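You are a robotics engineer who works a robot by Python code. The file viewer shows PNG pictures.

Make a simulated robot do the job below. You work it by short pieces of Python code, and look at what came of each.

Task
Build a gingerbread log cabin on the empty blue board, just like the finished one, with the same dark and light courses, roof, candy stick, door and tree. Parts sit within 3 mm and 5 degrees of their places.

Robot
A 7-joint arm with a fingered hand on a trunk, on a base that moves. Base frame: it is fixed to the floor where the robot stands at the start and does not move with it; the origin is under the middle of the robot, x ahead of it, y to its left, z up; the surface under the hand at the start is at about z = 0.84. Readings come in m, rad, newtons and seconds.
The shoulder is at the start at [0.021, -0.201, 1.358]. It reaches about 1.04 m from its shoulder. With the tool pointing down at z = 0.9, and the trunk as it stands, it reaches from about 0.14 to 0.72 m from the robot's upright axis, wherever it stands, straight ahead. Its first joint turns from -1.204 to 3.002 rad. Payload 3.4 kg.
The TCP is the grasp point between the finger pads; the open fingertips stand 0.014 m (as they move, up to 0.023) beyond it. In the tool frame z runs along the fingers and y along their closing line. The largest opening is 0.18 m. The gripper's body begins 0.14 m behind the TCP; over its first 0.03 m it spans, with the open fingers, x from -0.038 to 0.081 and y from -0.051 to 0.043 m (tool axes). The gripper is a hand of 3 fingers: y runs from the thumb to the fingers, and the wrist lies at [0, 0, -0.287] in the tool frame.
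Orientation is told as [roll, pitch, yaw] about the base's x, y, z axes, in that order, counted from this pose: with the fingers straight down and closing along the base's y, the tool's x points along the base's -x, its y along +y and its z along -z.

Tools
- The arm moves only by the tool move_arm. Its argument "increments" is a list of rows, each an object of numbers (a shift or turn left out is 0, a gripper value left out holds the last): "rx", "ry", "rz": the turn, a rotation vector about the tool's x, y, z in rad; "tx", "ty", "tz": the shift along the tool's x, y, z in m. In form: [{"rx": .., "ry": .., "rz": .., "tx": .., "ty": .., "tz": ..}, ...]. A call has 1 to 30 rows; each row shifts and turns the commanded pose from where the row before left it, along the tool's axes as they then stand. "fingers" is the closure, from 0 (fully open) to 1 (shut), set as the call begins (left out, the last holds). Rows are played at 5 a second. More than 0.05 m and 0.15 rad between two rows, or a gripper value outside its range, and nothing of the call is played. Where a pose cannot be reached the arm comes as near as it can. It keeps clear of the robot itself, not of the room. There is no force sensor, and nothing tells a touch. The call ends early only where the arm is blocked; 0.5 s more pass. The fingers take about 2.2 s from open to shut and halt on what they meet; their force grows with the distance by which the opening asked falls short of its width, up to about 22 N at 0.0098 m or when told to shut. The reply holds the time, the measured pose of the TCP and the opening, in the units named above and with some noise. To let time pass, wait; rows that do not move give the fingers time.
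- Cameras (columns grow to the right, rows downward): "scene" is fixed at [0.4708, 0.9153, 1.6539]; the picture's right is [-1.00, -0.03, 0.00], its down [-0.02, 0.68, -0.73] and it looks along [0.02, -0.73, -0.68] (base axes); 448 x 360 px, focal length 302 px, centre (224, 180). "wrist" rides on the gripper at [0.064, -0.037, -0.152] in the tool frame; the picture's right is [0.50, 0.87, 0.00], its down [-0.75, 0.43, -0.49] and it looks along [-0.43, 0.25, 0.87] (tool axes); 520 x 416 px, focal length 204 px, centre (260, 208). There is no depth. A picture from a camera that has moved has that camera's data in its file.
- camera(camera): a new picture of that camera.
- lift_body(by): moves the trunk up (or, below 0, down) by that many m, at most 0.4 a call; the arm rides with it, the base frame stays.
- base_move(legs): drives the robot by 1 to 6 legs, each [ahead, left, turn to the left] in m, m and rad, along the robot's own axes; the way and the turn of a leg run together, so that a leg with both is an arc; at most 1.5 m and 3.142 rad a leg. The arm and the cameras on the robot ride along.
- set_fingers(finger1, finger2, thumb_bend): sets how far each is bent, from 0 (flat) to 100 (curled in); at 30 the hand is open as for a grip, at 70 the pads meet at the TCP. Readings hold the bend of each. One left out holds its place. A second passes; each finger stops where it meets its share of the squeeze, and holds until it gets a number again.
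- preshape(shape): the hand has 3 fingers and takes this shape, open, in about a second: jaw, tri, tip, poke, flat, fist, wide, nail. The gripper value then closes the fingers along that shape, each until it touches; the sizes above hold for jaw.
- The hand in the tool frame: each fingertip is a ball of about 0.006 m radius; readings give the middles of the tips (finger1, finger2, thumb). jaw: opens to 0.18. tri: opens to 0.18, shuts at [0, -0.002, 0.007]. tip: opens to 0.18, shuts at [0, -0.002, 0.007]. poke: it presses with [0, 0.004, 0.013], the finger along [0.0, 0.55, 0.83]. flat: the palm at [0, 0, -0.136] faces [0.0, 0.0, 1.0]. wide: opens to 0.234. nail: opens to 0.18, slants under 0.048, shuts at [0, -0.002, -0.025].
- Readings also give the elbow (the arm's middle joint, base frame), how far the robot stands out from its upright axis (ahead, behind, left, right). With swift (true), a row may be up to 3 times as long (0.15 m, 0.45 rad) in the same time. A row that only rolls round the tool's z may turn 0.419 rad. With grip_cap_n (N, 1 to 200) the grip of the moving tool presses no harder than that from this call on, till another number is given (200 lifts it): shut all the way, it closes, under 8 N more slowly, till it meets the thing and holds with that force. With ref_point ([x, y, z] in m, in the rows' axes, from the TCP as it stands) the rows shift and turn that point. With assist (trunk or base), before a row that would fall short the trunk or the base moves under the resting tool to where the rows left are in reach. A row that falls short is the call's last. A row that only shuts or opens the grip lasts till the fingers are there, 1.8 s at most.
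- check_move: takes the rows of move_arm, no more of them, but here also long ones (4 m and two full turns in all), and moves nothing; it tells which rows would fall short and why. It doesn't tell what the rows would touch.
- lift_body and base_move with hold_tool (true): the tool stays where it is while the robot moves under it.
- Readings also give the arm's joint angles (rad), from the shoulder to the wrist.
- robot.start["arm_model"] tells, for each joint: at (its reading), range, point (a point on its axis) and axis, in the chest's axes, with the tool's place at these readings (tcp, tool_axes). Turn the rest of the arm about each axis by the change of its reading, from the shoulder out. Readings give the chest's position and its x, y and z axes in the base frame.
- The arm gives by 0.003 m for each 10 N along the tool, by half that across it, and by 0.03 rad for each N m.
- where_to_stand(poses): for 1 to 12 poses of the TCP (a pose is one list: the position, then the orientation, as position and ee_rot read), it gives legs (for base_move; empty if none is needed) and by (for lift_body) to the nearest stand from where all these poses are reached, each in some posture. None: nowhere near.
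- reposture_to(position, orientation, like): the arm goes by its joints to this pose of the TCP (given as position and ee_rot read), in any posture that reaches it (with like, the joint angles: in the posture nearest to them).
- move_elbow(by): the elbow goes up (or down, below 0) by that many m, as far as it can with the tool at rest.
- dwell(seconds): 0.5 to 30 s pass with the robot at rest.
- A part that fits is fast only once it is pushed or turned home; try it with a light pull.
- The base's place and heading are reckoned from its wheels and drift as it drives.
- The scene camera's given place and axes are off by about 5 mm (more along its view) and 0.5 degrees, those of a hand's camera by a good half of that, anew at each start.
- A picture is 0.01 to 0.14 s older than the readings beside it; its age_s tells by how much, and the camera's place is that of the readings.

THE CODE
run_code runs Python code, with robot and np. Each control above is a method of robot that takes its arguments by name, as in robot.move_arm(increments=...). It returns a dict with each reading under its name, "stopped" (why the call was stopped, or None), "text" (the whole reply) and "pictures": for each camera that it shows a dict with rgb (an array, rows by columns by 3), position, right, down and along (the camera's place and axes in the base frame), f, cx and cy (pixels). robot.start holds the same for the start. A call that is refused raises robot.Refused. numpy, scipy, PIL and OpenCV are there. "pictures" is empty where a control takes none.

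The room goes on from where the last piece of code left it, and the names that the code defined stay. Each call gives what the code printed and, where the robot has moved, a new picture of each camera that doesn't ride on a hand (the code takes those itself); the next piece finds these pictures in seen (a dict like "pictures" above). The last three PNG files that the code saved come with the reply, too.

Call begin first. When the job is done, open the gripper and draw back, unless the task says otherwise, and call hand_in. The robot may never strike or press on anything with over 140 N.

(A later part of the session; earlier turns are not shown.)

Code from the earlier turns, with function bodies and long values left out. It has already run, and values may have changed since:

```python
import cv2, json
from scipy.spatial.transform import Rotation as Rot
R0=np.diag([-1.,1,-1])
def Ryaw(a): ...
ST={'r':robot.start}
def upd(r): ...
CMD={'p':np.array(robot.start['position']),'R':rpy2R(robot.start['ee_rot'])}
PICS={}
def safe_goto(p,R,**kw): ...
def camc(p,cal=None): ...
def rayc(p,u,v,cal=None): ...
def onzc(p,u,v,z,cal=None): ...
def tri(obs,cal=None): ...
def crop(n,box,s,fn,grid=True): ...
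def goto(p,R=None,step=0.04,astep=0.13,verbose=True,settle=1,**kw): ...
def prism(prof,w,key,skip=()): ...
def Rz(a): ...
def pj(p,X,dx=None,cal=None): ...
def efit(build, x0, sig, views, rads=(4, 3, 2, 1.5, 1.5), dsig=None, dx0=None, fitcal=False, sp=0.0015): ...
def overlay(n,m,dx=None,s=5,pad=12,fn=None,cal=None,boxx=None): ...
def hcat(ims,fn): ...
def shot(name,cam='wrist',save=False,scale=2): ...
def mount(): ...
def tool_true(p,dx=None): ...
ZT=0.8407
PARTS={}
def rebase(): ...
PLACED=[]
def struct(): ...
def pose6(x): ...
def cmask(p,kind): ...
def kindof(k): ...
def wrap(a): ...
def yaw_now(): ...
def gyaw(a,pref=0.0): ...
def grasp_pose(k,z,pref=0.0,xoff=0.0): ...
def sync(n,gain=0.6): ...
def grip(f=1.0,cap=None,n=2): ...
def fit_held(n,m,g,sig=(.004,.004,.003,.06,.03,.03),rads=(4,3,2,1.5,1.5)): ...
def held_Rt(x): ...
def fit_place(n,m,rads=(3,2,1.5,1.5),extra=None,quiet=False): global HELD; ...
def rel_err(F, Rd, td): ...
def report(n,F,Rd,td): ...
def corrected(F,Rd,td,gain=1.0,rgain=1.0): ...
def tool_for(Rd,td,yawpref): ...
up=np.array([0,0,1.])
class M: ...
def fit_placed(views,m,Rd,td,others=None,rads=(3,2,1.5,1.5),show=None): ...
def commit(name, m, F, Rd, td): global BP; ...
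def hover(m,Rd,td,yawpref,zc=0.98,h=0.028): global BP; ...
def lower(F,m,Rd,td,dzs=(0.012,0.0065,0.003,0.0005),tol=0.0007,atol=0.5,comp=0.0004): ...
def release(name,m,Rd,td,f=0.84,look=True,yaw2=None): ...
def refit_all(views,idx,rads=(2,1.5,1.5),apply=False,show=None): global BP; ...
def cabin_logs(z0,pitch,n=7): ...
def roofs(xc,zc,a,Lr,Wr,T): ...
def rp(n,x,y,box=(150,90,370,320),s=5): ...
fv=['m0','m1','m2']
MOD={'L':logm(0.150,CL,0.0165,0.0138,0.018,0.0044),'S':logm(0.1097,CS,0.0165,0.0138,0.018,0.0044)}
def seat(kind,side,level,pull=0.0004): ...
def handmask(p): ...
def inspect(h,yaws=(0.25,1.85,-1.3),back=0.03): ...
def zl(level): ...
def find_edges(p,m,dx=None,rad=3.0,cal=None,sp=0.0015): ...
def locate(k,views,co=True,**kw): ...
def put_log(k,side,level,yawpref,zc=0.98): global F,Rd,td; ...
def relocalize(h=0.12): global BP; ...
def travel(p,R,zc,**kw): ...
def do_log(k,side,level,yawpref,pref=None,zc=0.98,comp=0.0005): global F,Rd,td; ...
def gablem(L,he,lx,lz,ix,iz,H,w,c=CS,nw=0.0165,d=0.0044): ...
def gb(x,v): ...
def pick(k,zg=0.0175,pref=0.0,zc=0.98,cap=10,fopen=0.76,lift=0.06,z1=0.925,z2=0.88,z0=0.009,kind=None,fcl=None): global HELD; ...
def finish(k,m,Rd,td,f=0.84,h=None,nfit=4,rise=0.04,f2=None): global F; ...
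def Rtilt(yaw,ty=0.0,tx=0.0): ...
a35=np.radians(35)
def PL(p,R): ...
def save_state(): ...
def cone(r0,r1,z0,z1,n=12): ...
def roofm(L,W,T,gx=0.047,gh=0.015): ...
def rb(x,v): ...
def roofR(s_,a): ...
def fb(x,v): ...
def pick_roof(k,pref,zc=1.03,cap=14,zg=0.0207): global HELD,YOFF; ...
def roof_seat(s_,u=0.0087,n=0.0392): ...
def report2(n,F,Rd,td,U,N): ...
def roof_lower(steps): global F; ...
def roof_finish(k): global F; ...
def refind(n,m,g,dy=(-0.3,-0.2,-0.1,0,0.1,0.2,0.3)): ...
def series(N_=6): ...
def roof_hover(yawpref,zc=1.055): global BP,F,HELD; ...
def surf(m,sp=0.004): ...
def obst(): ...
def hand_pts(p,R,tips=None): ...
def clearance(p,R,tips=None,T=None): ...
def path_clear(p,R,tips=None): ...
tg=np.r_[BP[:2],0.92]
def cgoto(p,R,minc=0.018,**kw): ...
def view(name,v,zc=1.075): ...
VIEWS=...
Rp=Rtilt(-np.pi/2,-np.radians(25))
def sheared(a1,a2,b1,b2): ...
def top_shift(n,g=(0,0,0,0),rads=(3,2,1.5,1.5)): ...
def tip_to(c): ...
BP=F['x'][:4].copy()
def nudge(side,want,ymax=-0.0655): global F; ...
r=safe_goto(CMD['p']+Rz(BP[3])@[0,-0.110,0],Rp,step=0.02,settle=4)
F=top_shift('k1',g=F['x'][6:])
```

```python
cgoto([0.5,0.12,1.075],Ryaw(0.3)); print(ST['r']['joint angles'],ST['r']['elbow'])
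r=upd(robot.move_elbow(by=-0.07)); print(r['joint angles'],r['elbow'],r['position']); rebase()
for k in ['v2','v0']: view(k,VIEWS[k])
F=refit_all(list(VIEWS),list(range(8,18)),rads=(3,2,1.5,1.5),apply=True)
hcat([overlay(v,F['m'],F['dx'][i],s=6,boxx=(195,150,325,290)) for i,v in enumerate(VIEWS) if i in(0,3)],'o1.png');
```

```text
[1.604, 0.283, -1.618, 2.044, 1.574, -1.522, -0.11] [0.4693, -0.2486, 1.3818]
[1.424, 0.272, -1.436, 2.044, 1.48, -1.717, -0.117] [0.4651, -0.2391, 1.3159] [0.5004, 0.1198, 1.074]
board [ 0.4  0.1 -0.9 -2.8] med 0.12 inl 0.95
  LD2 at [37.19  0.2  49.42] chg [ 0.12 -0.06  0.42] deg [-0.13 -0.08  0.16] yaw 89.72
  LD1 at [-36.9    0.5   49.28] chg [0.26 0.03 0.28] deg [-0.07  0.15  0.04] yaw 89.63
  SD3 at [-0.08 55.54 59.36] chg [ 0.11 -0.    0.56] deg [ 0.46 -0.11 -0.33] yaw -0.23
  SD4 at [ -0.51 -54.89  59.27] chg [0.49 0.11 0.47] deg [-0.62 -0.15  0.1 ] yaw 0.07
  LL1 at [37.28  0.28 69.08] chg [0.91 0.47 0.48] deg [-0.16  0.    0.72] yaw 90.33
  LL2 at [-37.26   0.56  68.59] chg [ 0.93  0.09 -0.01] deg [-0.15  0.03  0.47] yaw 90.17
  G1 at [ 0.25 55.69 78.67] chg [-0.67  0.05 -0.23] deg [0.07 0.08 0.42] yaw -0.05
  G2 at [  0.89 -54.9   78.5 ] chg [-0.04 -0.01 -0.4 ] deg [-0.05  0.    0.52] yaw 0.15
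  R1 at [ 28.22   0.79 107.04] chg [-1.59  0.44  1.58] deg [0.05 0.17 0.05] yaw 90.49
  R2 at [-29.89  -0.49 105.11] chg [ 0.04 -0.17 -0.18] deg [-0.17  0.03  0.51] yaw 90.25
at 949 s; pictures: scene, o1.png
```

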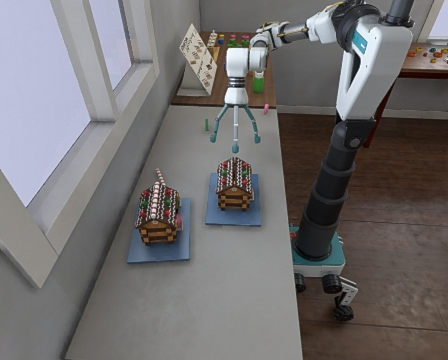

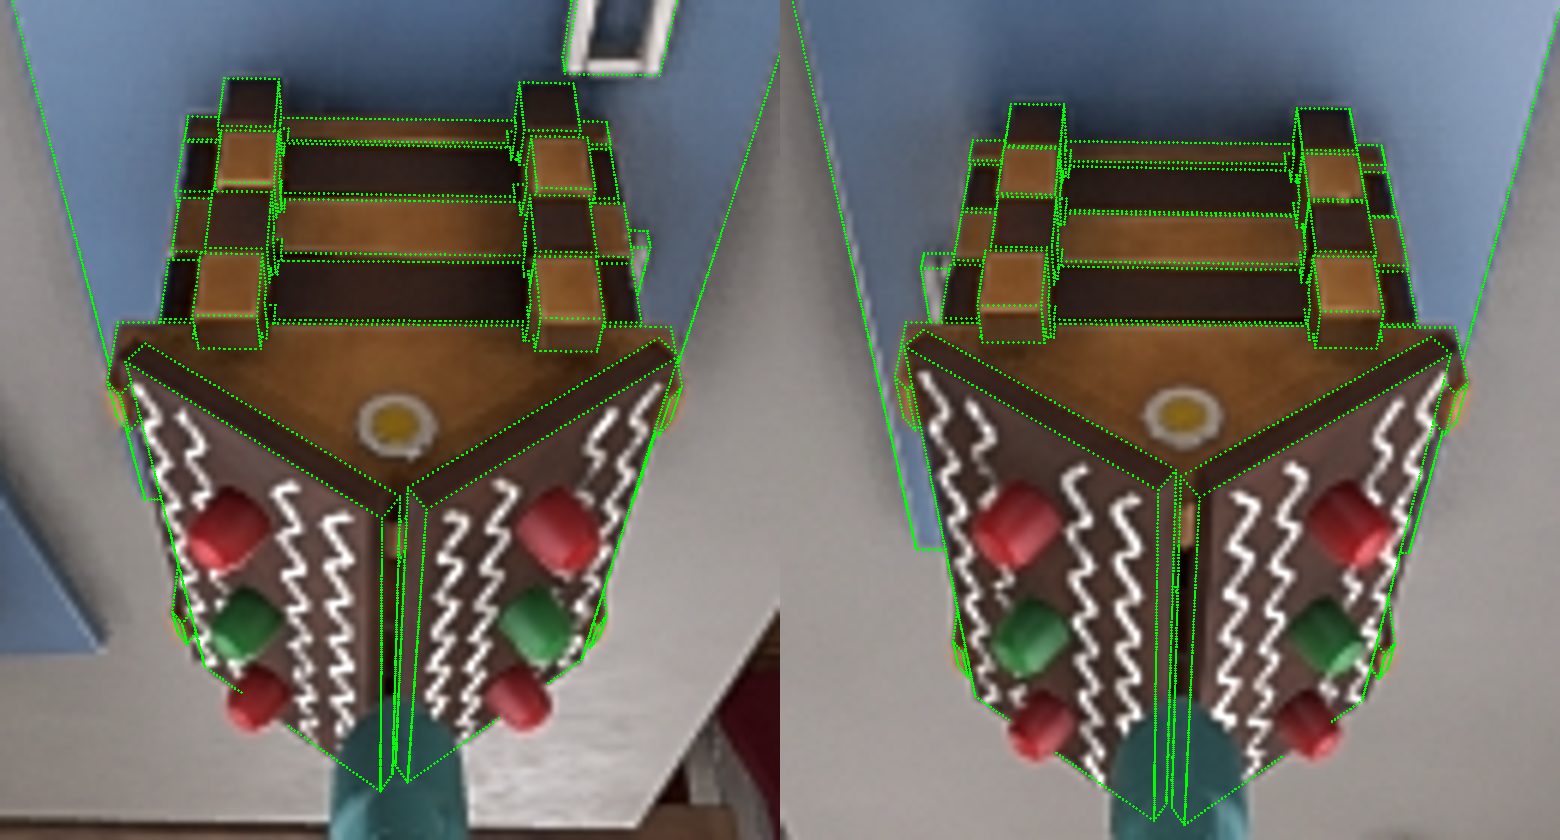

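```python
def setroof(i,s_,x,z):
    n,m,R,t=PLACED[i]; PLACED[i]=(n,m,roofR(s_,a35),np.array([x,0,z]))
cgoto(np.r_[CMD['p'][:2],1.075],CMD['R']); 
for k,v in {'v5':(tg+[0.02,0,0.03],0.27,2.5,0.5),'v6':(tg+[0.0,0,0.04],0.27,1.57,0.35)}.items(): view(k,v)
for x,z in[(0.0308,0.1052),(0.029,0.1064)]:
    setroof(16,1,x,z); setroof(17,-1,-0.0299,0.1052)
    F=refit_all(list(VIEWS)+['v5','v6'],[16,17],rads=(1.5,1.2,1.2))
    if x>0.03: FA=F
hcat([overlay(v,FA['m'],FA['dx'][i],s=6,boxx=(195,150,325,290)) for i,v in enumerate(list(VIEWS)+['v5','v6']) if i in(0,4,5)],'o1.png');
```

```text
board [ 0.2  0.   0.1 -0.5] med 0.11 inl 0.98
  R1 at [ 30.93   0.63 105.32] chg [0.13 0.63 0.12] deg [ 0.07 -0.06  0.29] yaw 90.29
  R2 at [-29.84  -0.52 105.25] chg [ 0.06 -0.52  0.05] deg [0.03 0.08 0.28] yaw 90.28
board [ 0.2  0.   0.  -0.4] med 0.11 inl 0.97
  R1 at [ 27.6    0.61 107.71] chg [-1.4   0.61  1.31] deg [ 0.03 -0.14  0.26] yaw 90.26
  R2 at [-29.97  -0.51 105.25] chg [-0.07 -0.51  0.05] deg [ 0.05 -0.16  0.26] yaw 90.26
at 958 s; pictures: scene
```

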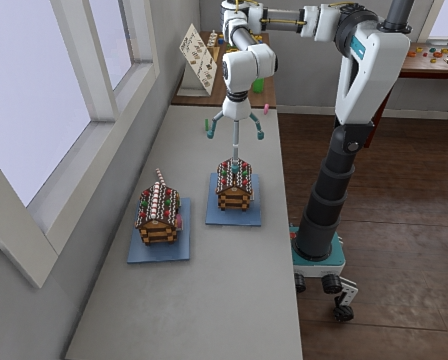

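View /workdir/runs/start0/o1.png

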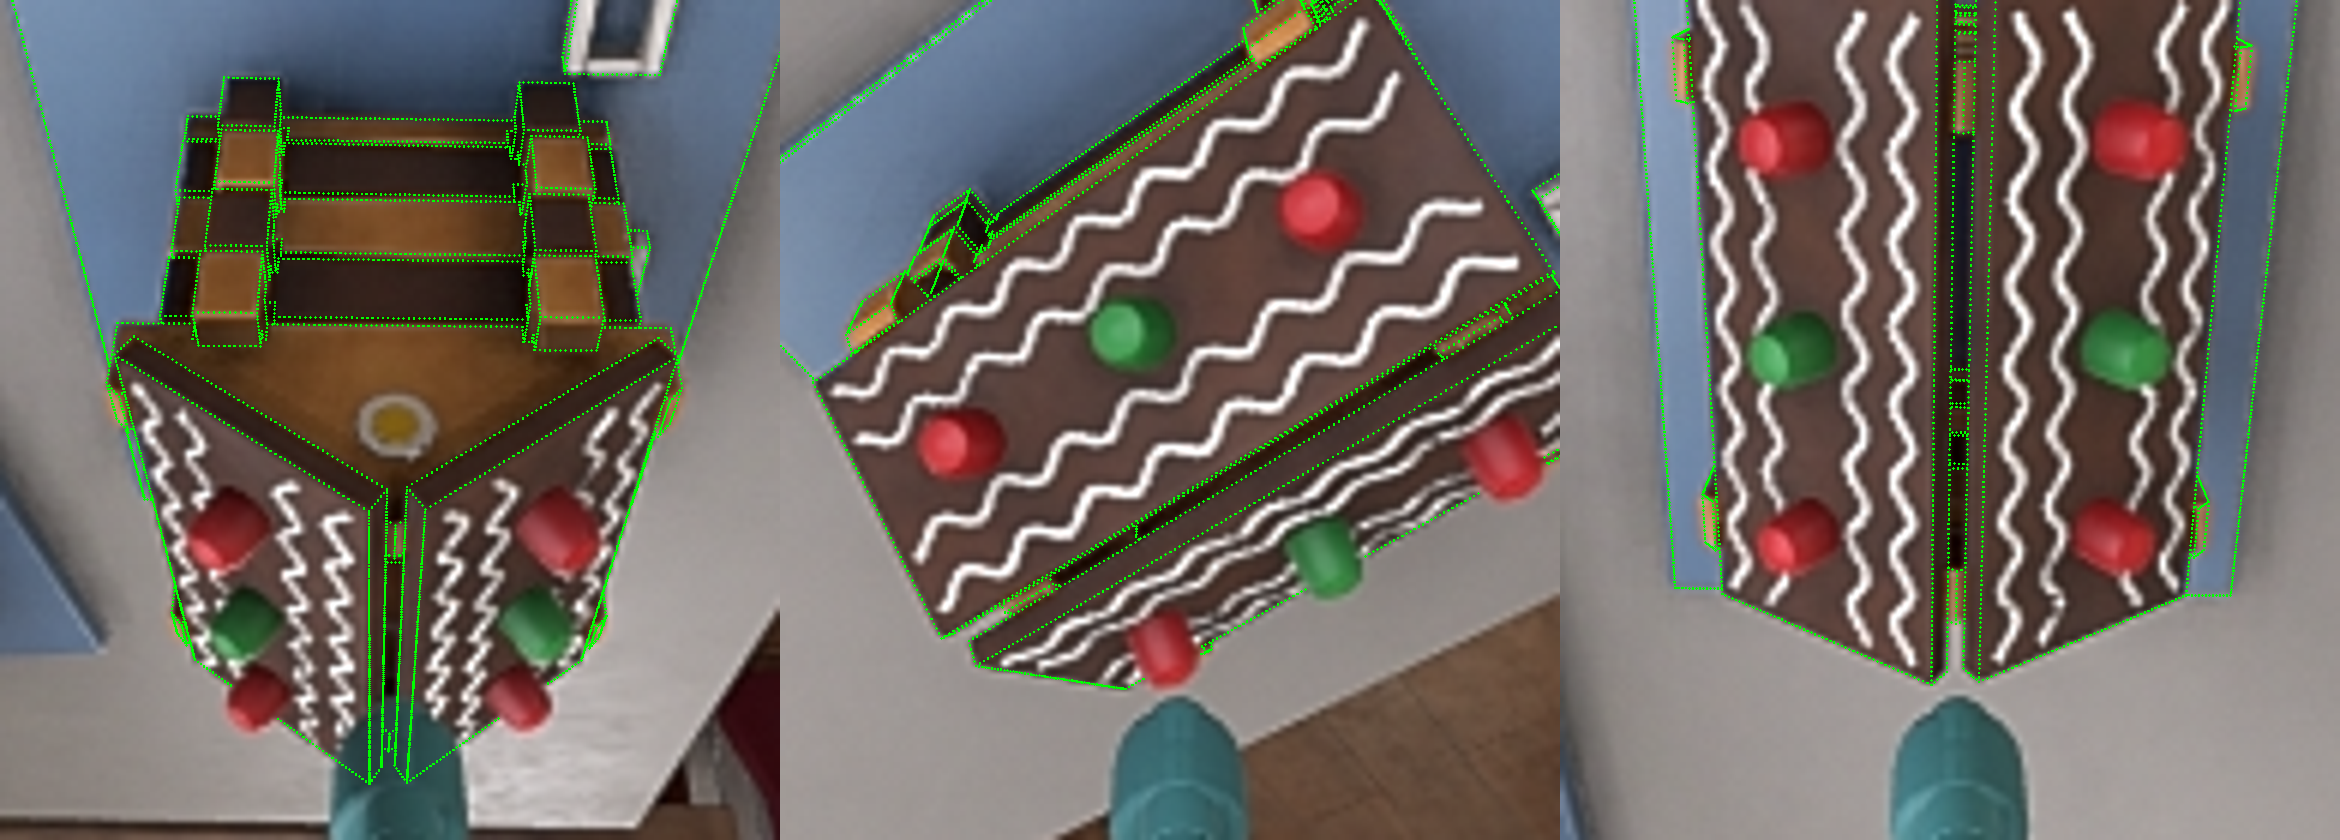

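```python
def blob(n,X,kind,dx=None,r=11):
    p=PICS[n]; uv=pj(p,X[None],dx)[0]; f=p['rgb'].astype(float); R_,G_,B_=f[...,0],f[...,1],f[...,2]
    m=((G_>1.25*R_)&(G_>1.2*B_)) if kind=='g' else ((R_>2.0*G_)&(R_>1.9*B_)&(R_>60))
    k,lab,st,cen=cv2.connectedComponentsWithStats(m.astype(np.uint8))
    c=[i for i in range(1,k) if st[i,4]>35 and np.linalg.norm(cen[i]-uv)<5]
    return cen[c[0]] if c else None
def gum(views,dxs,Rb,tb,s_):
    out=[]
    for y,kd in[(-0.045,'r'),(0,'g'),(0.045,'r')]:
        X=Rb@(np.array([s_*0.030,y,0.106])+0.0095*np.array([s_*np.sin(a35),0,np.cos(a35)]))+tb
        A=np.zeros((3,3));b=np.zeros(3);cnt=0
        for v,dx in zip(views,dxs):
            o,d=camc(PICS[v])[1],None
            if (o-X)@(Rb@[s_*np.sin(a35),0,np.cos(a35)])/np.linalg.norm(o-X)<0.25: continue
            c=blob(v,X,kd,dx)
            if c is None: continue
            o,d=rayc(PICS[v],*c); o=o+dx[:3]; d=Rot.from_rotvec(dx[3:]).as_matrix()@d; Mx=np.eye(3)-np.outer(d,d); A+=Mx;b+=Mx@o;cnt+=1
        if cnt>=2: out.append((cnt,(Rb.T@(np.linalg.solve(A,b)-tb)*1000).round(1)))
    return out
vv=list(VIEWS)+['v5','v6']
for s_ in(1,-1): print('mine',s_,gum(vv,FA['dx'],Rz(FA['x'][3]),FA['x'][:3],s_))
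FF=efit(fb,np.r_[0.7015,0.2953,0.8546,0.1074,0.0102,0.01,0.08,0.0301,0.107,0.611,0],[.002,.002,.002,.01,.001,.0003,.002,.002,.003,.02,.002],fv,rads=(2,1.5,1.5),dsig=(0.001,0.003))
print('model',-1,gum(fv,FF['dx'],Rz(FF['x'][3]),FF['x'][:3],-1))
```

```text
mine 1 [(5, array([ 36.6, -44.4, 113.9])), (5, array([ 36.5,   0.7, 113.9])), (5, array([ 36.1,  45.7, 113.7]))]
mine -1 [(5, array([-34.8, -45.7, 113.3])), (5, array([-35. ,  -0.5, 113.6])), (4, array([-35.1,  44.7, 113.4]))]
model -1 [(3, array([-35.5, -45.1, 114.2])), (3, array([-35.6,   0.3, 114.7])), (3, array([-35.2,  45.6, 114.1]))]
at 958 s; pictures: none, as the robot has not moved
```

```python
setroof(16,1,0.0309,0.1053); setroof(17,-1,-0.0299,0.1053); F=refit_all(vv,[16,17],rads=(1.2,1.2),apply=True); save_state(); OB=obst()
cgoto([0.62,0.0,1.075],Ryaw(-0.52),settle=4); shot('w0',save=True); sync('w0')
cgoto([0.64,0.02,0.95],Ryaw(-0.52),settle=4); shot('w1',save=True); sync('w1')
```

```text
board [ 0.2  0.   0.1 -0.6] med 0.11 inl 0.98
  R1 at [ 30.94   0.61 105.38] chg [0.04 0.61 0.08] deg [ 0.06 -0.06  0.3 ] yaw 90.3
  R2 at [-29.85  -0.52 105.3 ] chg [ 0.05 -0.52 -0.  ] deg [0.05 0.08 0.26] yaw 90.26
at 963 s; pictures: scene, w0.png, w1.png
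```

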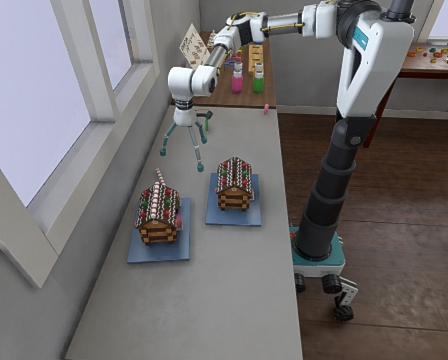

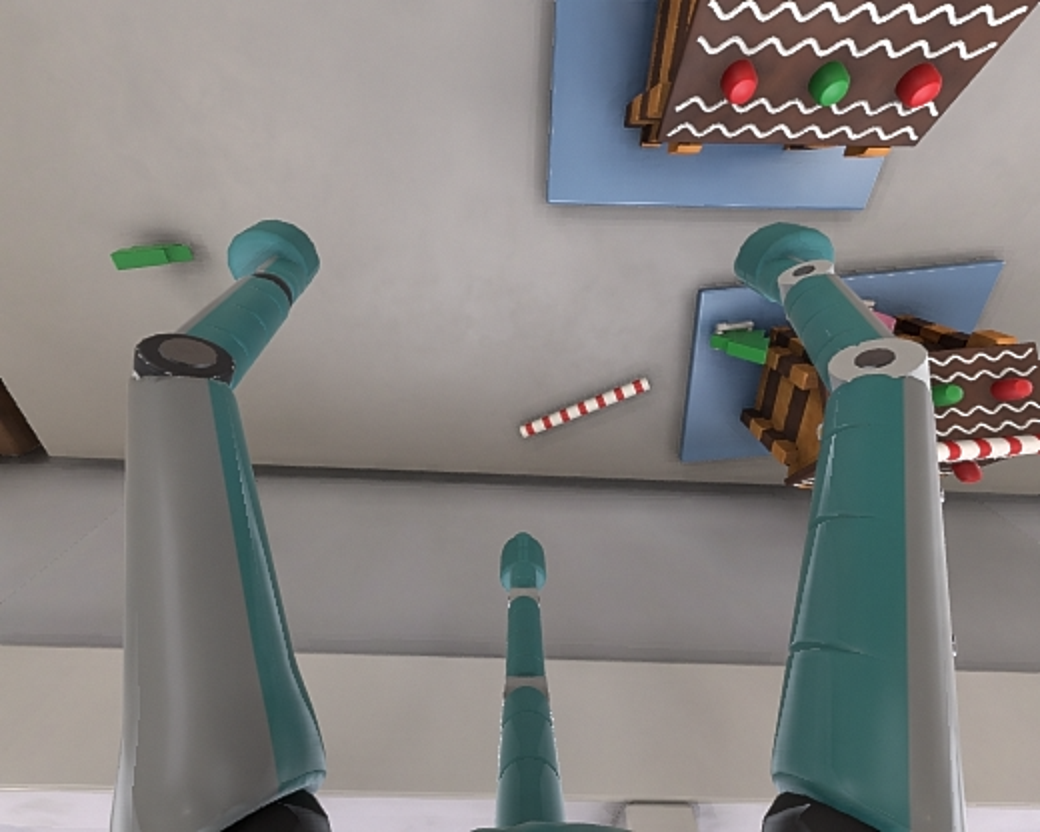

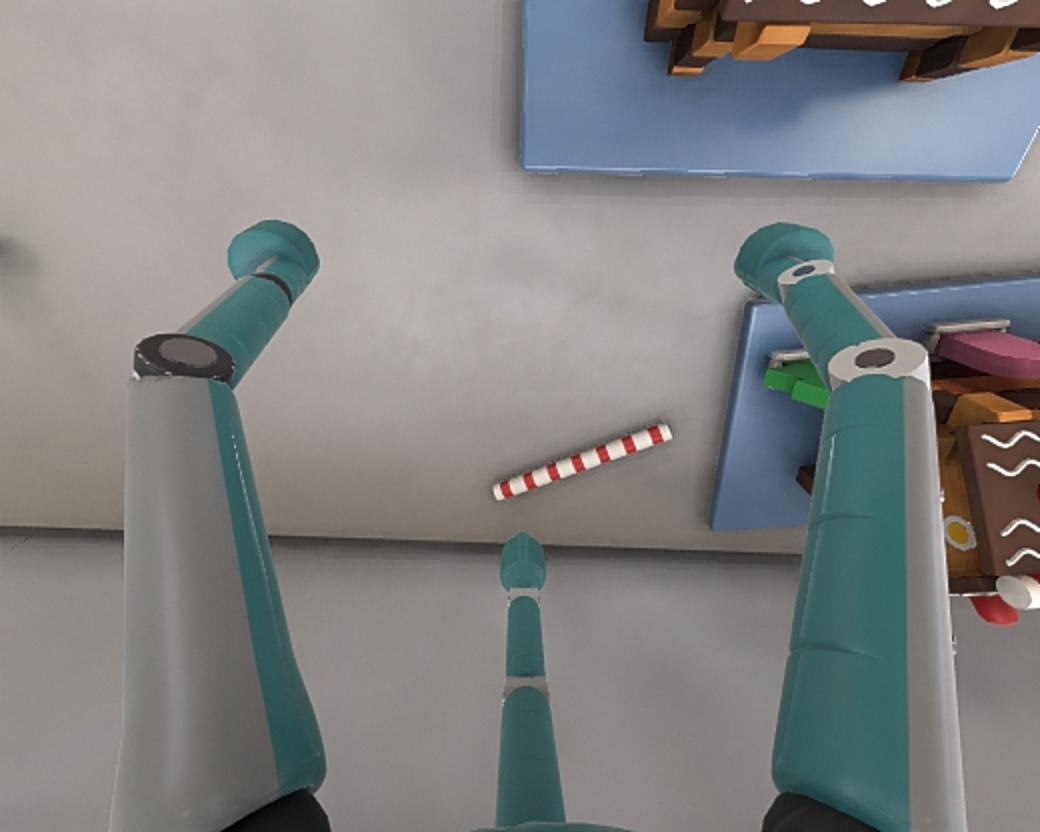

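```python
def plane(p,a,b):
    o,d1=rayc(p,*a); _,d2=rayc(p,*b); n=np.cross(d1,d2); return n/np.linalg.norm(n),o
def meet(P1,P2,y):
    return np.linalg.solve(np.array([P1[0],P2[0],[0,1,0]]),[P1[0]@P1[1],P2[0]@P2[1],y])
print('table back',onzc(PICS['w1'],300,274,ZT))
print('sill low edge',meet(plane(PICS['w0'],(160,326),(380,332)),plane(PICS['s1'],(44,288),(159,76)),0.05))
print('sill low edge 2',meet(plane(PICS['w0'],(160,326),(380,332)),plane(PICS['c1'],(170,372),(380,378)),0.05))
print('wall foot',meet(plane(PICS['w0'],(160,237),(380,243)),plane(PICS['w1'],(160,271),(380,279)),0.05))
e0=tri([('w0',260.2,216.2),('w1',246.5,246.8)]); e1=tri([('w0',324,191.2),('w1',335.5,215)]); print(e0,e1,np.linalg.norm(e0[0]-e1[0]))
crop('w1',(235,195,345,260),10,'o1.png'); crop('c1',(150,300,400,416),4,'o2.png');
```

```text
table back [0.8491 0.0929 0.8407]
sill low edge [0.5857 0.05   1.2056]
sill low edge 2 [1.1523 0.05   0.8813]
wall foot [0.86   0.05   0.8338]
(array([ 0.7847, -0.001 ,  0.8437]), [0.42929352379706087, 0.5827255457384201]) (array([0.7245, 0.1325, 0.8406]), [0.1989608028178514, 0.27598232910523646]) 0.1465219136814195
at 963 s; pictures: o1.png, o2.png
```

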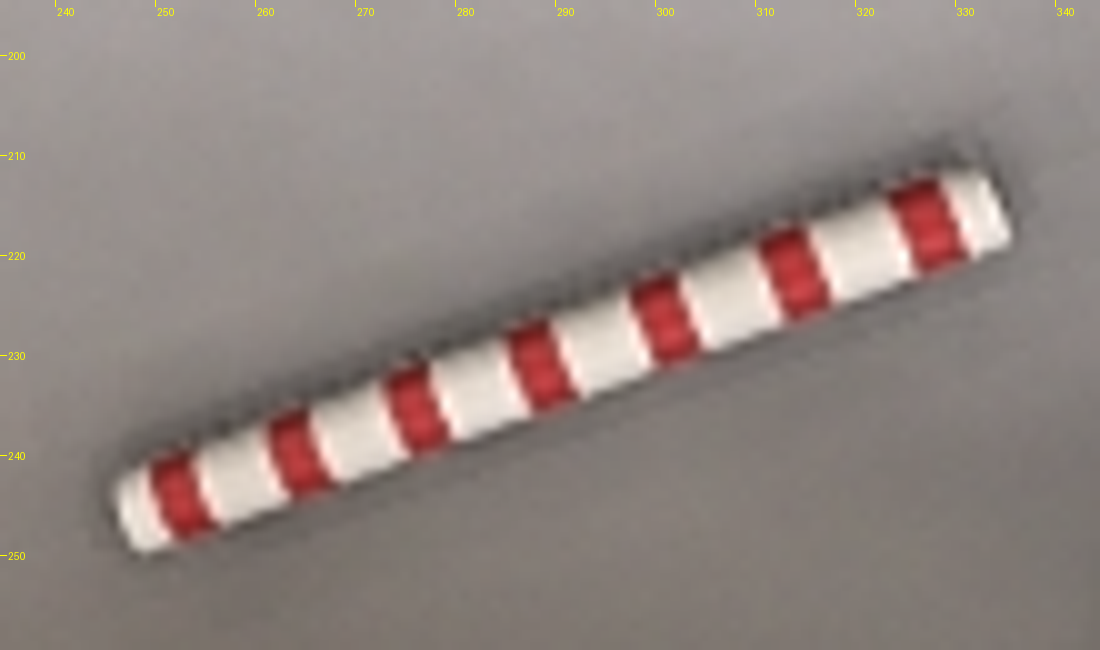

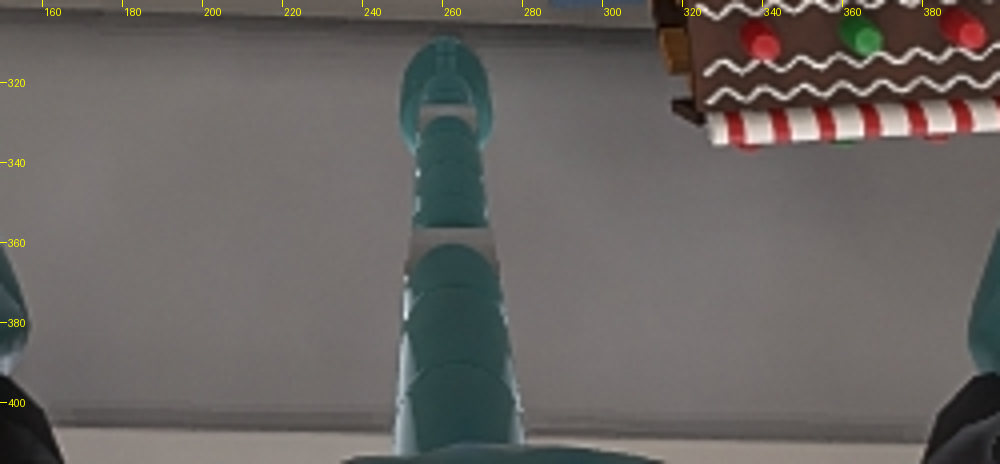

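```python
Pw=plane(PICS['w0'],(160,326),(380,332))
print('sill low',meet(Pw,plane(PICS['c1'],(175,405.5),(378,410.5)),0.05),meet(Pw,plane(PICS['a1'],(160,313),(380,354)),0.05))
Pw2=plane(PICS['w0'],(165,397),(380,401))
for x in(0.82,0.84,0.86): 
    print(x,[ (P[0]@P[1]-P[0][0]*x-P[0][1]*0.05)/P[0][2] for P in(Pw,Pw2)])
```

```text
sill low [0.8596 0.05   1.0488] [-7.1376  0.05    5.6252]
0.82 [np.float64(1.0714909311290612), np.float64(1.1420272919855408)]
0.84 [np.float64(1.0600458564083337), np.float64(1.1357841988924031)]
0.86 [np.float64(1.0486007816876064), np.float64(1.1295411057992655)]
at 963 s; pictures: none, as the robot has not moved
```

```python
def candym(C,r=0.007,L=0.144,pitch=0.020,bw=0.008):
    # C: camera in the stick's frame (x along the stick)
    d=np.hypot(C[1],C[2]); a0=np.arctan2(C[2],C[1]); al=np.arccos(r/d)
    V=[];E=[];W=[]
    P=lambda x,a:[x,r*np.cos(a),r*np.sin(a)]
    for s_ in(-1,1): V+=[P(-L/2,a0+s_*al),P(L/2,a0+s_*al)]; E.append((len(V)-2,len(V)-1)); W.append(1.0)
    for k in range(-3,4):
        for s_ in(-1,1):
            x=k*pitch+s_*bw/2
            for a in(-0.55,0,0.55):
                q0,q1=np.array(P(x,a0+a-0.25)),np.array(P(x,a0+a+0.25)); m_=np.array(P(x,a0+a)); q0,q1=m_+(q0-q1)/2,m_+(q1-q0)/2
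                V+=[q0,q1]; E.append((len(V)-2,len(V)-1)); W.append(1.0)
    m=M(V,E,[],np.array(W))
    a=np.arange(8)*np.pi/4; o=prism(np.c_[0.97*r*np.cos(a),0.97*r*np.sin(a)],L,'oct').tf(Rz(np.pi/2),[0,0,0]).occ()
    return m+o
def cloc(v,R,t): return R.T@(camc(PICS[v])[1]-t)
def cb(x,v): return candym(cloc(v,Rz(x[3]),x[:3]),x[4],0.144,x[5],x[6]).tf(Rz(x[3]),x[:3])
a=onzc(PICS['w1'],246.5,246.8,ZT+0.007); b=onzc(PICS['w1'],335.5,215,ZT+0.007); PARTS['C']=np.r_[(a+b)[:2]/2,np.arctan2(*(b-a)[[1,0]])]; print(PARTS['C'],np.linalg.norm(a-b))
YOFF=-0.005
p,R=grasp_pose('C',0.95,-1.1); grip(0.65); cgoto(p,R,settle=3); shot('w2'); sync('w2',0.8)
p,R=grasp_pose('C',0.90,-1.1); cgoto(p,R,settle=3,minc=0.015); shot('w3'); sync('w3',0.8)
cv=['w1','w2','w3']
F=efit(cb,np.r_[PARTS['C'][:2],ZT+0.007,PARTS['C'][2],0.007,0.02,0.008],[.003,.003,.001,.03,.001,.001,.002],cv,rads=(3,2,1.5,1.5),dsig=(0.0008,0.001)); print(F['x'],F['med'],F['inl'])
hcat([overlay(v,cb(F['x'],v),F['dx'][i],s=5) for i,v in enumerate(cv)],'o.png');
```

```text
[0.7504 0.064  2.0053] 0.14470990641755335
[0.7501 0.0644 0.8473 2.0132 0.0064 0.02   0.0077] 0.062277800277173875 0.9608938547486033
at 969 s; pictures: scene, o.png
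```

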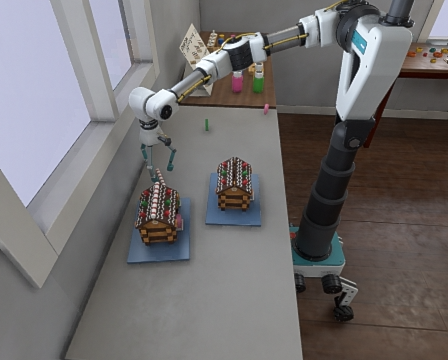

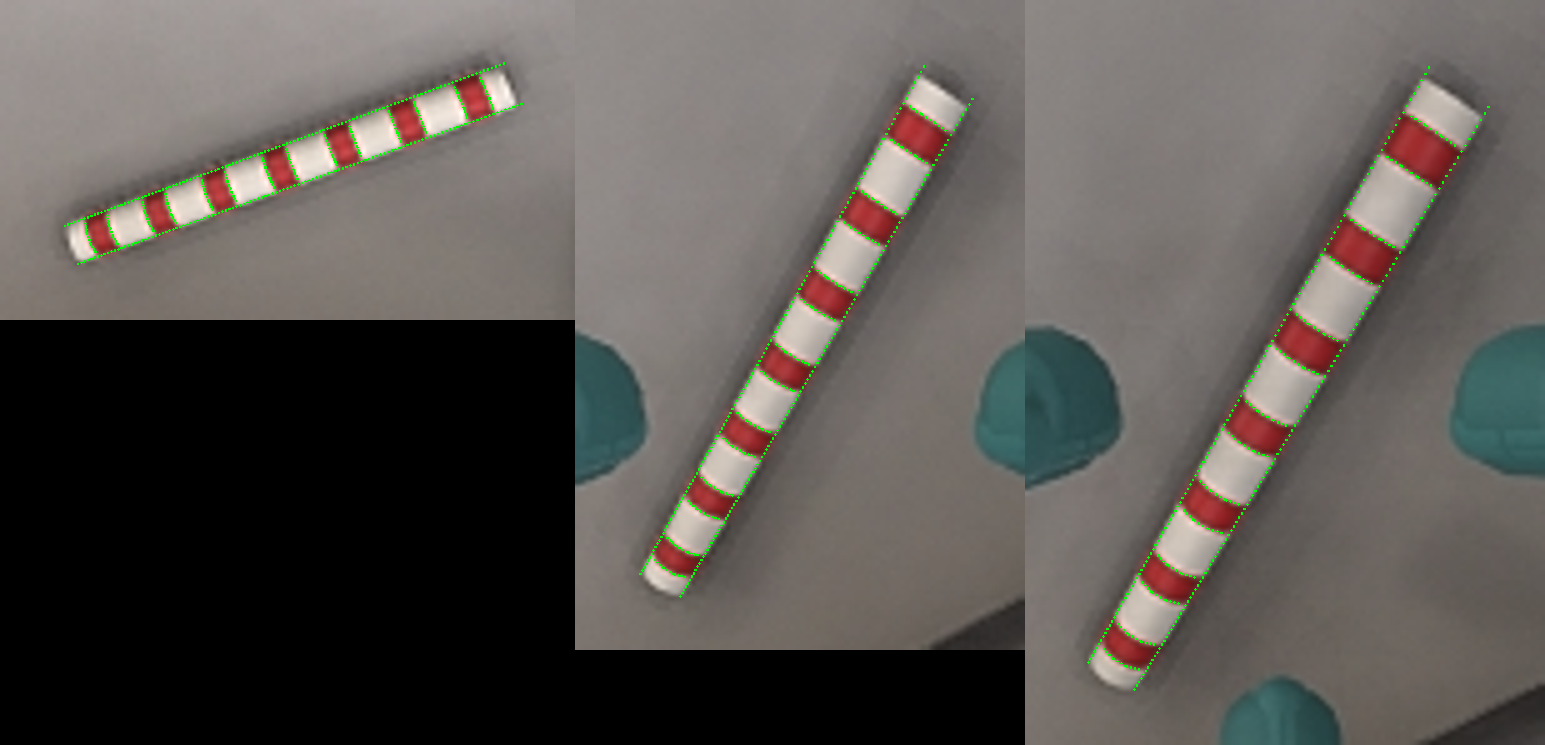

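```python
PARTS['C']=F['x'][[0,1,3]]
Rm,tm=mount(); MOD['C']=candym(R0.T@(tm-[0,-0.005,0.007]),0.0064,0.140,0.02,0.0077)
p,R=grasp_pose('C',ZT+0.02,-1.1); goto(p,R,fingers=0.8,step=0.008,settle=3)
shot('g3'); F=fit_held('g3',MOD['C'],[0,YOFF,0.0135,0,0,0],sig=(.004,.004,.003,.0001,.01,.03))
d=F['x'][:3]-[0,YOFF,0.0068]; assert F['inl']>0.8 and abs(d).max()<0.01
goto(CMD['p']+CMD['R']@d,settle=3,step=0.004)
shot('g3'); F=fit_held('g3',MOD['C'],[0,YOFF,0.007,0,0,0],sig=(.004,.004,.003,.0001,.01,.03))
r=grip(0.96,8); r=upd(robot.dwell(seconds=0.5)); print(r['width'],r['fingertips'])
shot('g4'); F=fit_held('g4',MOD['C'],F['x'],sig=(.004,.004,.003,.0001,.03,.03),rads=(5,3,2,1.5,1.5))
r=goto(CMD['p']+0.02*up,step=0.004,settle=4)
shot('g5'); F=fit_held('g5',MOD['C'],F['x'],sig=(.004,.004,.003,.0001,.03,.03),rads=(5,3,2,1.5,1.5)); HELD=F['x'].copy(); print(r['width'],r['fingertips'])
overlay('g5',F['m'],pad=25,s=5,fn='held.png');
```

```text
at [0.753  0.0669 0.8608] err mm [-1.6  0.4  0.1] rot err [ 0.01  0.26 -0.09] w 0.0361
g3 held [ 0.98 -5.78 13.08] [ 0.   -0.01 -0.16] sd [0.2  0.15 0.56] [0.01 0.44 0.16] med 0.08 inl 0.97 120
at [0.7534 0.0682 0.8552] err mm [-0.   1.1  0.8] rot err [ 0.01  0.26 -0.09] w 0.0361
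g3 held [-0.4  -4.92  7.25] [ 0.   -0.   -0.19] sd [0.2  0.15 0.54] [0.01 0.43 0.16] med 0.08 inl 0.96 120
0.017 [[0.0064, 0.0057, 0.003], [-0.005, 0.0065, 0.0048], [0.0008, -0.0138, 0.0059]]
g4 held [-0.19 -4.88  7.47] [ 0.    0.02 -0.19] sd [0.23 0.17 0.65] [0.01 0.62 0.18] med 0.09 inl 0.95 101
at [0.7537 0.0668 0.8745] err mm [ 0.3 -0.3  0.1] rot err [ 0.01  0.26 -0.09] w 0.0164
g5 held [-0.08 -4.85  7.64] [ 0.    0.37 -0.68] sd [0.23 0.17 0.66] [0.01 0.61 0.18] med 0.1 inl 0.96 104
0.0164 [[0.0064, 0.0057, 0.003], [-0.005, 0.0065, 0.0048], [0.0008, -0.0138, 0.0059]]
at 976 s; pictures: scene, held.png
```

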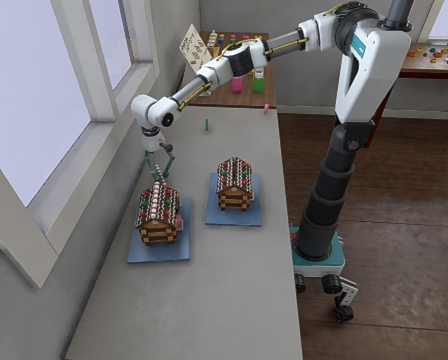

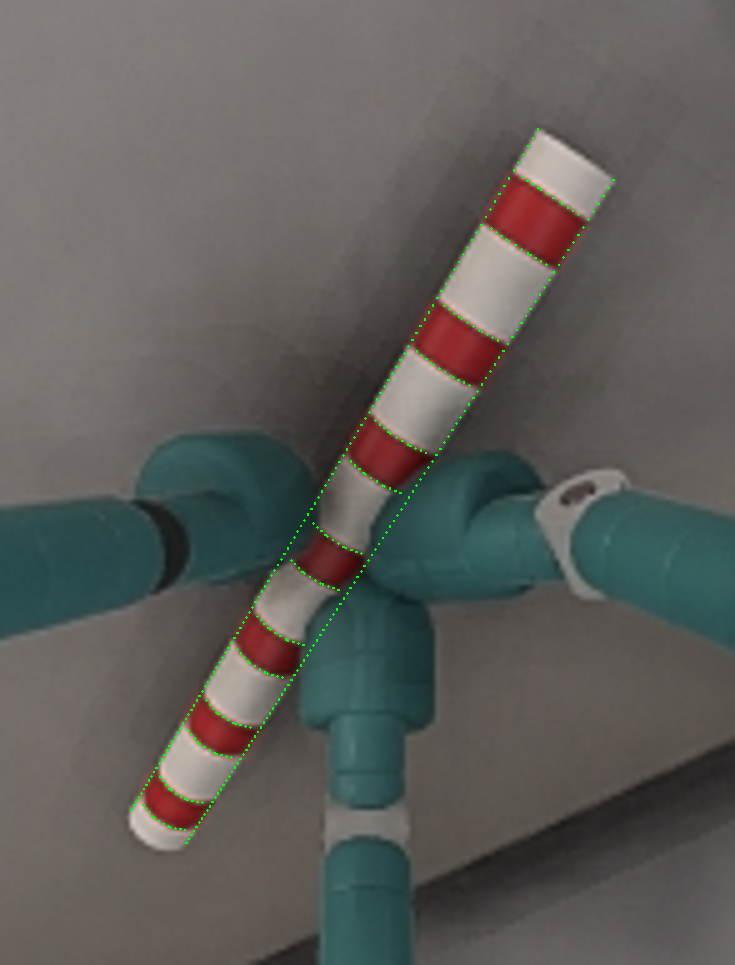

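```python
upd(robot.dwell(seconds=3)); shot('g5'); F=fit_held('g5',MOD['C'],HELD,sig=(.004,.004,.003,.0001,.03,.03)); HELD=F['x'].copy(); print(ST['r']['fingertips'])
Rb,tb=Rz(FF['x'][3]),FF['x'][:3]
def cb2(x,v):
    R=Rb@Rz(np.pi/2); t=Rb@x+tb; return candym(cloc(v,R,t),0.0064,0.14,0.02,0.0077).tf(R,t)
Fc=efit(cb2,[0,0,0.134],[.003,.003,.003],fv,rads=(3,2,1.5,1.5),dx0=FF['dx']); print(Fc['x'],Fc['med'],Fc['inl'])
V=MOD['R'].tf(*PLACED[16][2:]).V[:8]; V2=MOD['R'].tf(*PLACED[17][2:]).V[:8]; print(V[np.argsort(-V[:,2])[:2]]*1000,V2[np.argsort(-V2[:,2])[:2]]*1000)
```

```text
g5 held [-0.07 -4.85  7.59] [ 0.    0.45 -0.72] sd [0.23 0.18 0.67] [0.01 0.62 0.19] med 0.1 inl 0.97 100
[[0.0064, 0.0057, 0.003], [-0.005, 0.0065, 0.0048], [0.0008, -0.0138, 0.0059]]
[-0.0001 -0.0002  0.133 ] 0.1735586093537737 0.8913649025069638
[[  6.3022 -74.5153 126.4847]
 [  5.5279  75.4827 126.4847]] [[ -5.1651  74.5912 126.4847]
 [ -4.4873 -75.4072 126.4847]]
at 979 s; pictures: scene
```

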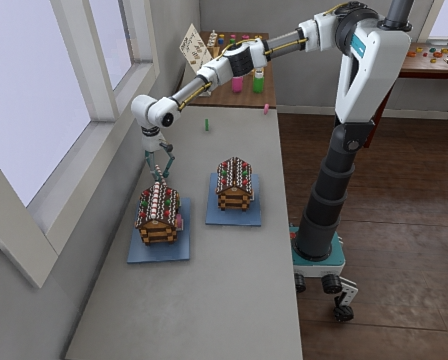

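```python
HSIG=[.002,.002,.001,.0001,.02,.03]
def fit_place(n,m,rads=(3,2,1.5,1.5),extra=None,quiet=False):
    global HELD
    S=struct() if extra is None else struct()+extra
    pt,Rt=tool_true(PICS[n])
    def b(x,v):
        R,t=held_Rt(x[:6]); Rb,tb=pose6(x[6:]); return m.tf(Rt@R,pt+Rt@t)+S.tf(Rb,tb)
    F=efit(b,np.r_[HELD,BP,0,0],HSIG+[.004,.004,.001,.01,.002,.002],[n],rads=rads)
    x=F['x']; F['m']=b(x,0); R,t=held_Rt(x[:6]); Rb,tb=pose6(x[6:])
    F['Rl'],F['tl']=Rb.T@Rt@R,Rb.T@(pt+Rt@t-tb); F['Rb'],F['tb']=Rb,tb; F['Rt'],F['pt']=Rt,pt
    HELD=x[:6].copy()
    return F
Rd=Rz(np.radians(90.28)); td=np.array([0.0005,0,0.131])
safe_goto([0.68,0.03,0.93],CMD['R'],step=0.015,verbose=False); safe_goto([0.66,0.03,1.06],CMD['R'],step=0.02,verbose=False)
p,R=tool_for(Rd,td,-np.pi/2); safe_goto(np.r_[p[:2],1.06],R,step=0.02,astep=0.05,settle=4)
shot('p0'); sync('p0',0.9); F=fit_place('p0',MOD['C'],rads=(5,3,2,1.5,1.5)); report('p0',F,Rd,td); assert F['inl']>0.8; BP=F['x'][6:10].copy()
for dz in(0.025,0.010):
    p,R=corrected(F,Rd,td+dz*up); goto(p,R,settle=4,step=0.01,verbose=False)
    shot('p1'); sync('p1'); F=fit_place('p1',MOD['C']); report('p1',F,Rd,td); assert F['inl']>0.8
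overlay('p1',F['m'],fn='o.png',s=4,boxx=(130,50,430,340));
```

```text
at [0.4711 0.1488 1.062 ] err mm [-0.2 -0.2  2. ] rot err [ 0.04  0.   -0.04] w 0.0162
p0 off mm [ 0.75 -1.06 67.14] deg [ 0.41 -0.05  0.21] | held [ 0.1 -4.6  7.9] [ 0.   0.9 -0.9] | brd [-0.7  0.1  0.7 -1.7] med 0.08 inl 0.94 564
p1 off mm [ 0.36  0.11 24.12] deg [0.09 0.14 0.24] | held [ 0.1 -4.6  8. ] [ 0.   0.9 -1. ] | brd [-1.   0.5 -1.8  1.7] med 0.09 inl 0.96 494
p1 off mm [-0.67 -0.26  9.66] deg [0.02 0.14 0.28] | held [ 0.1 -4.8  8.1] [ 0.   1.  -1.1] | brd [ 0.  -0.8 -0.4  1.8] med 0.08 inl 0.96 473
at 990 s; pictures: scene, o.png
```

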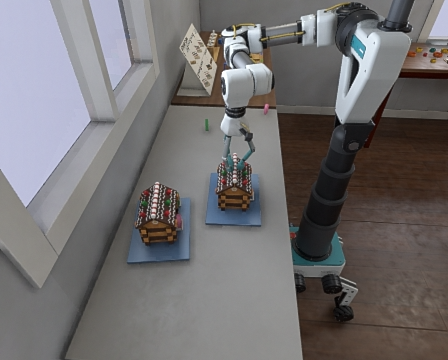

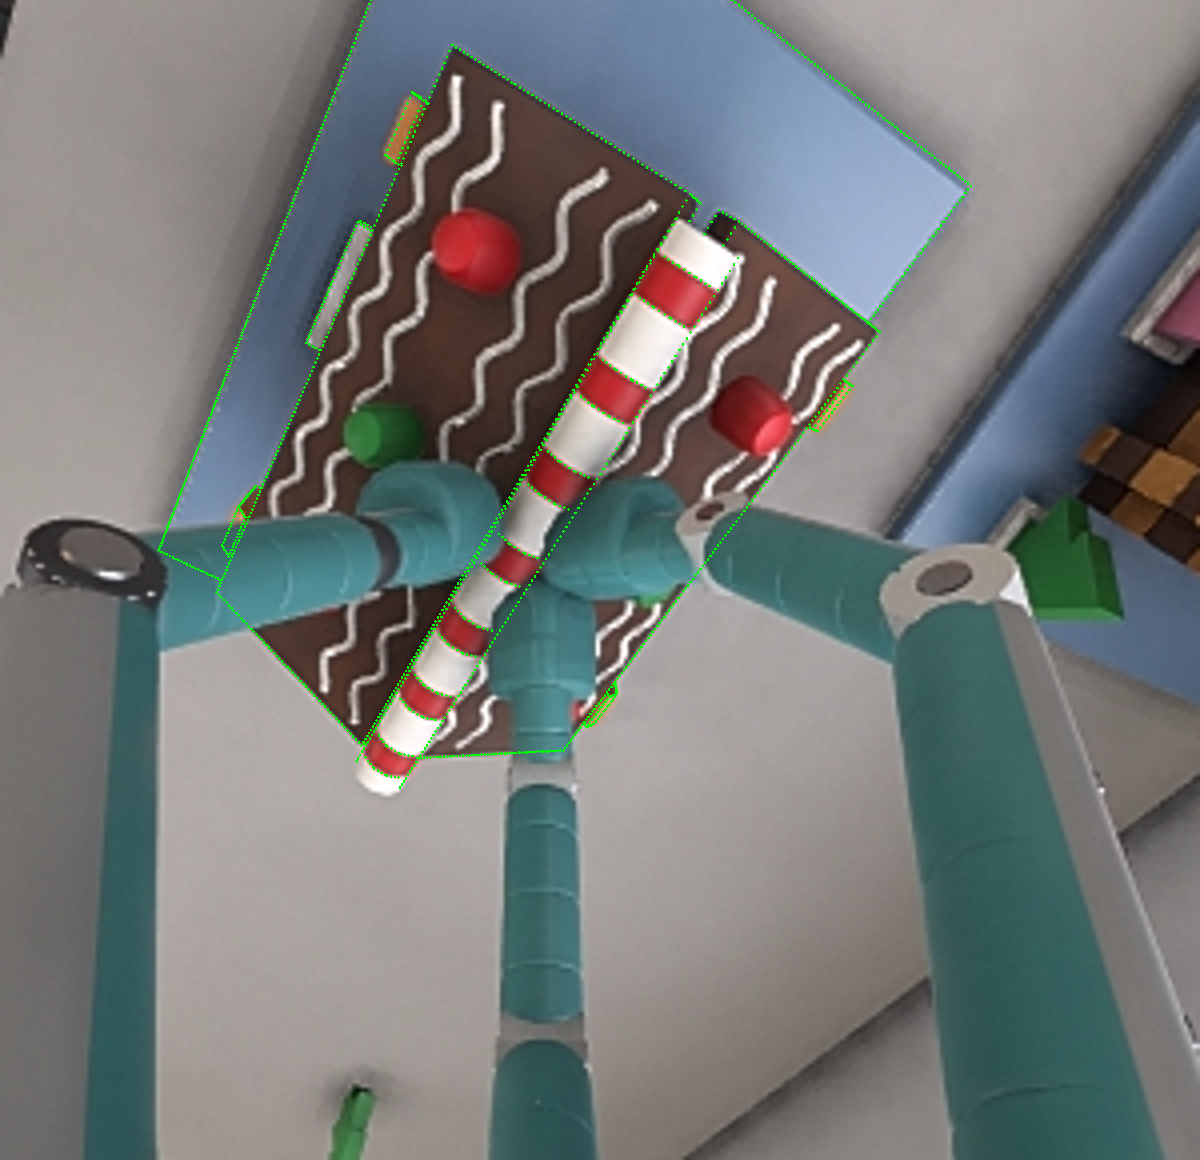

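```python
for dz in(0.005,0.0025,0.0013):
    p,R=corrected(F,Rd,td+dz*up,rgain=0.7); goto(p,R,settle=4,step=0.003,verbose=False)
    shot('p3'); F=fit_place('p3',MOD['C']); e,er=report('dz%.1f'%(dz*1000),F,Rd,td); assert F['inl']>0.8
    if e[2]<0.0016: break
assert abs(e[0])<0.0015 and e[2]<0.003
r=grip(0.86,n=4); shot('r0'); goto(CMD['p']+0.03*up,step=0.006,settle=3,verbose=False); shot('r1')
hcat([crop(v,(190,70,360,270),4,None,False) for v in['p3','r0','r1']],'o.png');
```

```text
dz5.0 off mm [-0.07 -0.28  4.83] deg [ 0.09 -0.26 -0.19] | held [ 0.1 -4.7  8. ] [ 0.   0.9 -1.1] | brd [-1.2  0.2 -0.8  0.8] med 0.08 inl 0.97 480
dz2.5 off mm [0.78 0.5  2.14] deg [ 0.12 -0.29 -0.23] | held [ 0.  -4.7  8.1] [ 0.   0.9 -1.1] | brd [-0.7  0.8 -1.7  1.2] med 0.08 inl 0.96 485
dz1.3 off mm [-0.2  -0.46  1.93] deg [-0.16  0.15  0.15] | held [ 0.1 -4.6  8. ] [ 0.   0.9 -1.1] | brd [ 0.2  0.4 -0.   0.6] med 0.1 inl 0.96 476
at 997 s; pictures: scene
```

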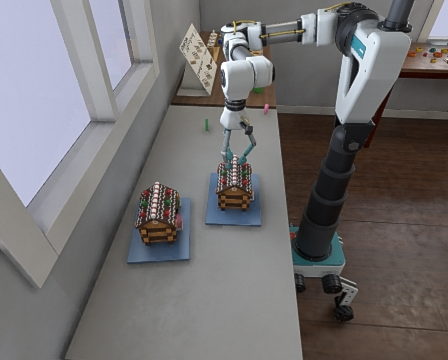

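```python
cgoto(np.r_[CMD['p'][:2],1.085],CMD['R'],minc=0.005); grip(0.0); upd(robot.dwell(seconds=0.5))
PLACED.append(('C',MOD['C'].occ(),Rd,td.copy())); OB=obst()
VIEWS={'v3':(tg+[0,0.05,0.005],0.30,-1.57,0.8),'v4':(tg+[-0.02,0.03,0.005],0.30,-0.7,0.8),'v0':(tg+[0,-0.05,0.005],0.30,1.57,0.9),'v2':(tg+[0.02,-0.03,0.005],0.30,2.3,0.85)}
for k in['v3','v4']: view(k,VIEWS[k],zc=1.085)
cgoto(np.r_[CMD['p'][:2],1.085],CMD['R']); cgoto([0.5,0.12,1.085],Ryaw(0.3))
if ST['r']['elbow'][2]>1.35: r=upd(robot.move_elbow(by=1.32-ST['r']['elbow'][2])); rebase()
for k in['v2','v0']: view(k,VIEWS[k],zc=1.085)
vv=list(VIEWS); F=refit_all(vv,[14,15,16,17],rads=(1.5,1.2,1.2),apply=True); FA=F
Rb,tb=Rz(F['x'][3]),F['x'][:3]
def cb3(x,v):
    R=Rb@Rot.from_rotvec([x[3],0,x[4]]).as_matrix()@Rz(np.pi/2); t=Rb@x[:3]+tb; return candym(cloc(v,R,t),0.0064,0.14,0.02,0.0077).tf(R,t)
Fc=efit(cb3,[0.0005,0,0.131,0,0],[.003,.003,.003,.02,.02],vv,rads=(2,1.5,1.5),dx0=F['dx']); print('candy',Fc['x']*1000,Fc['med'],Fc['inl'])
hcat([overlay(v,F['m']+cb3(Fc['x'],v),F['dx'][i],s=6,boxx=(195,150,325,290)) for i,v in enumerate(vv) if i in(1,2)],'candy1.png');
```

```text
board [ 0.4  0.1 -0.9  1.4] med 0.11 inl 0.97
  G1 at [ 0.25 55.58 78.51] chg [ 0.   -0.11 -0.39] deg [ 0.12 -0.03  0.11] yaw 0.06
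  G2 at [  0.89 -54.98  78.43] chg [-0.   -0.08 -0.47] deg [-0.02  0.13 -0.02] yaw 0.14
  R1 at [ 31.07   0.67 105.1 ] chg [ 0.13  0.06 -0.2 ] deg [ 0.07 -0.05 -0.12] yaw 90.17
  R2 at [-29.95  -0.5  105.23] chg [-0.09  0.02 -0.07] deg [-0.08 -0.09  0.12] yaw 90.38
candy [  0.6575  -1.6554 130.4431   0.8057   2.5617] 0.18451282257383889 0.9331395348837209
at 1025 s; pictures: scene, candy1.png
```

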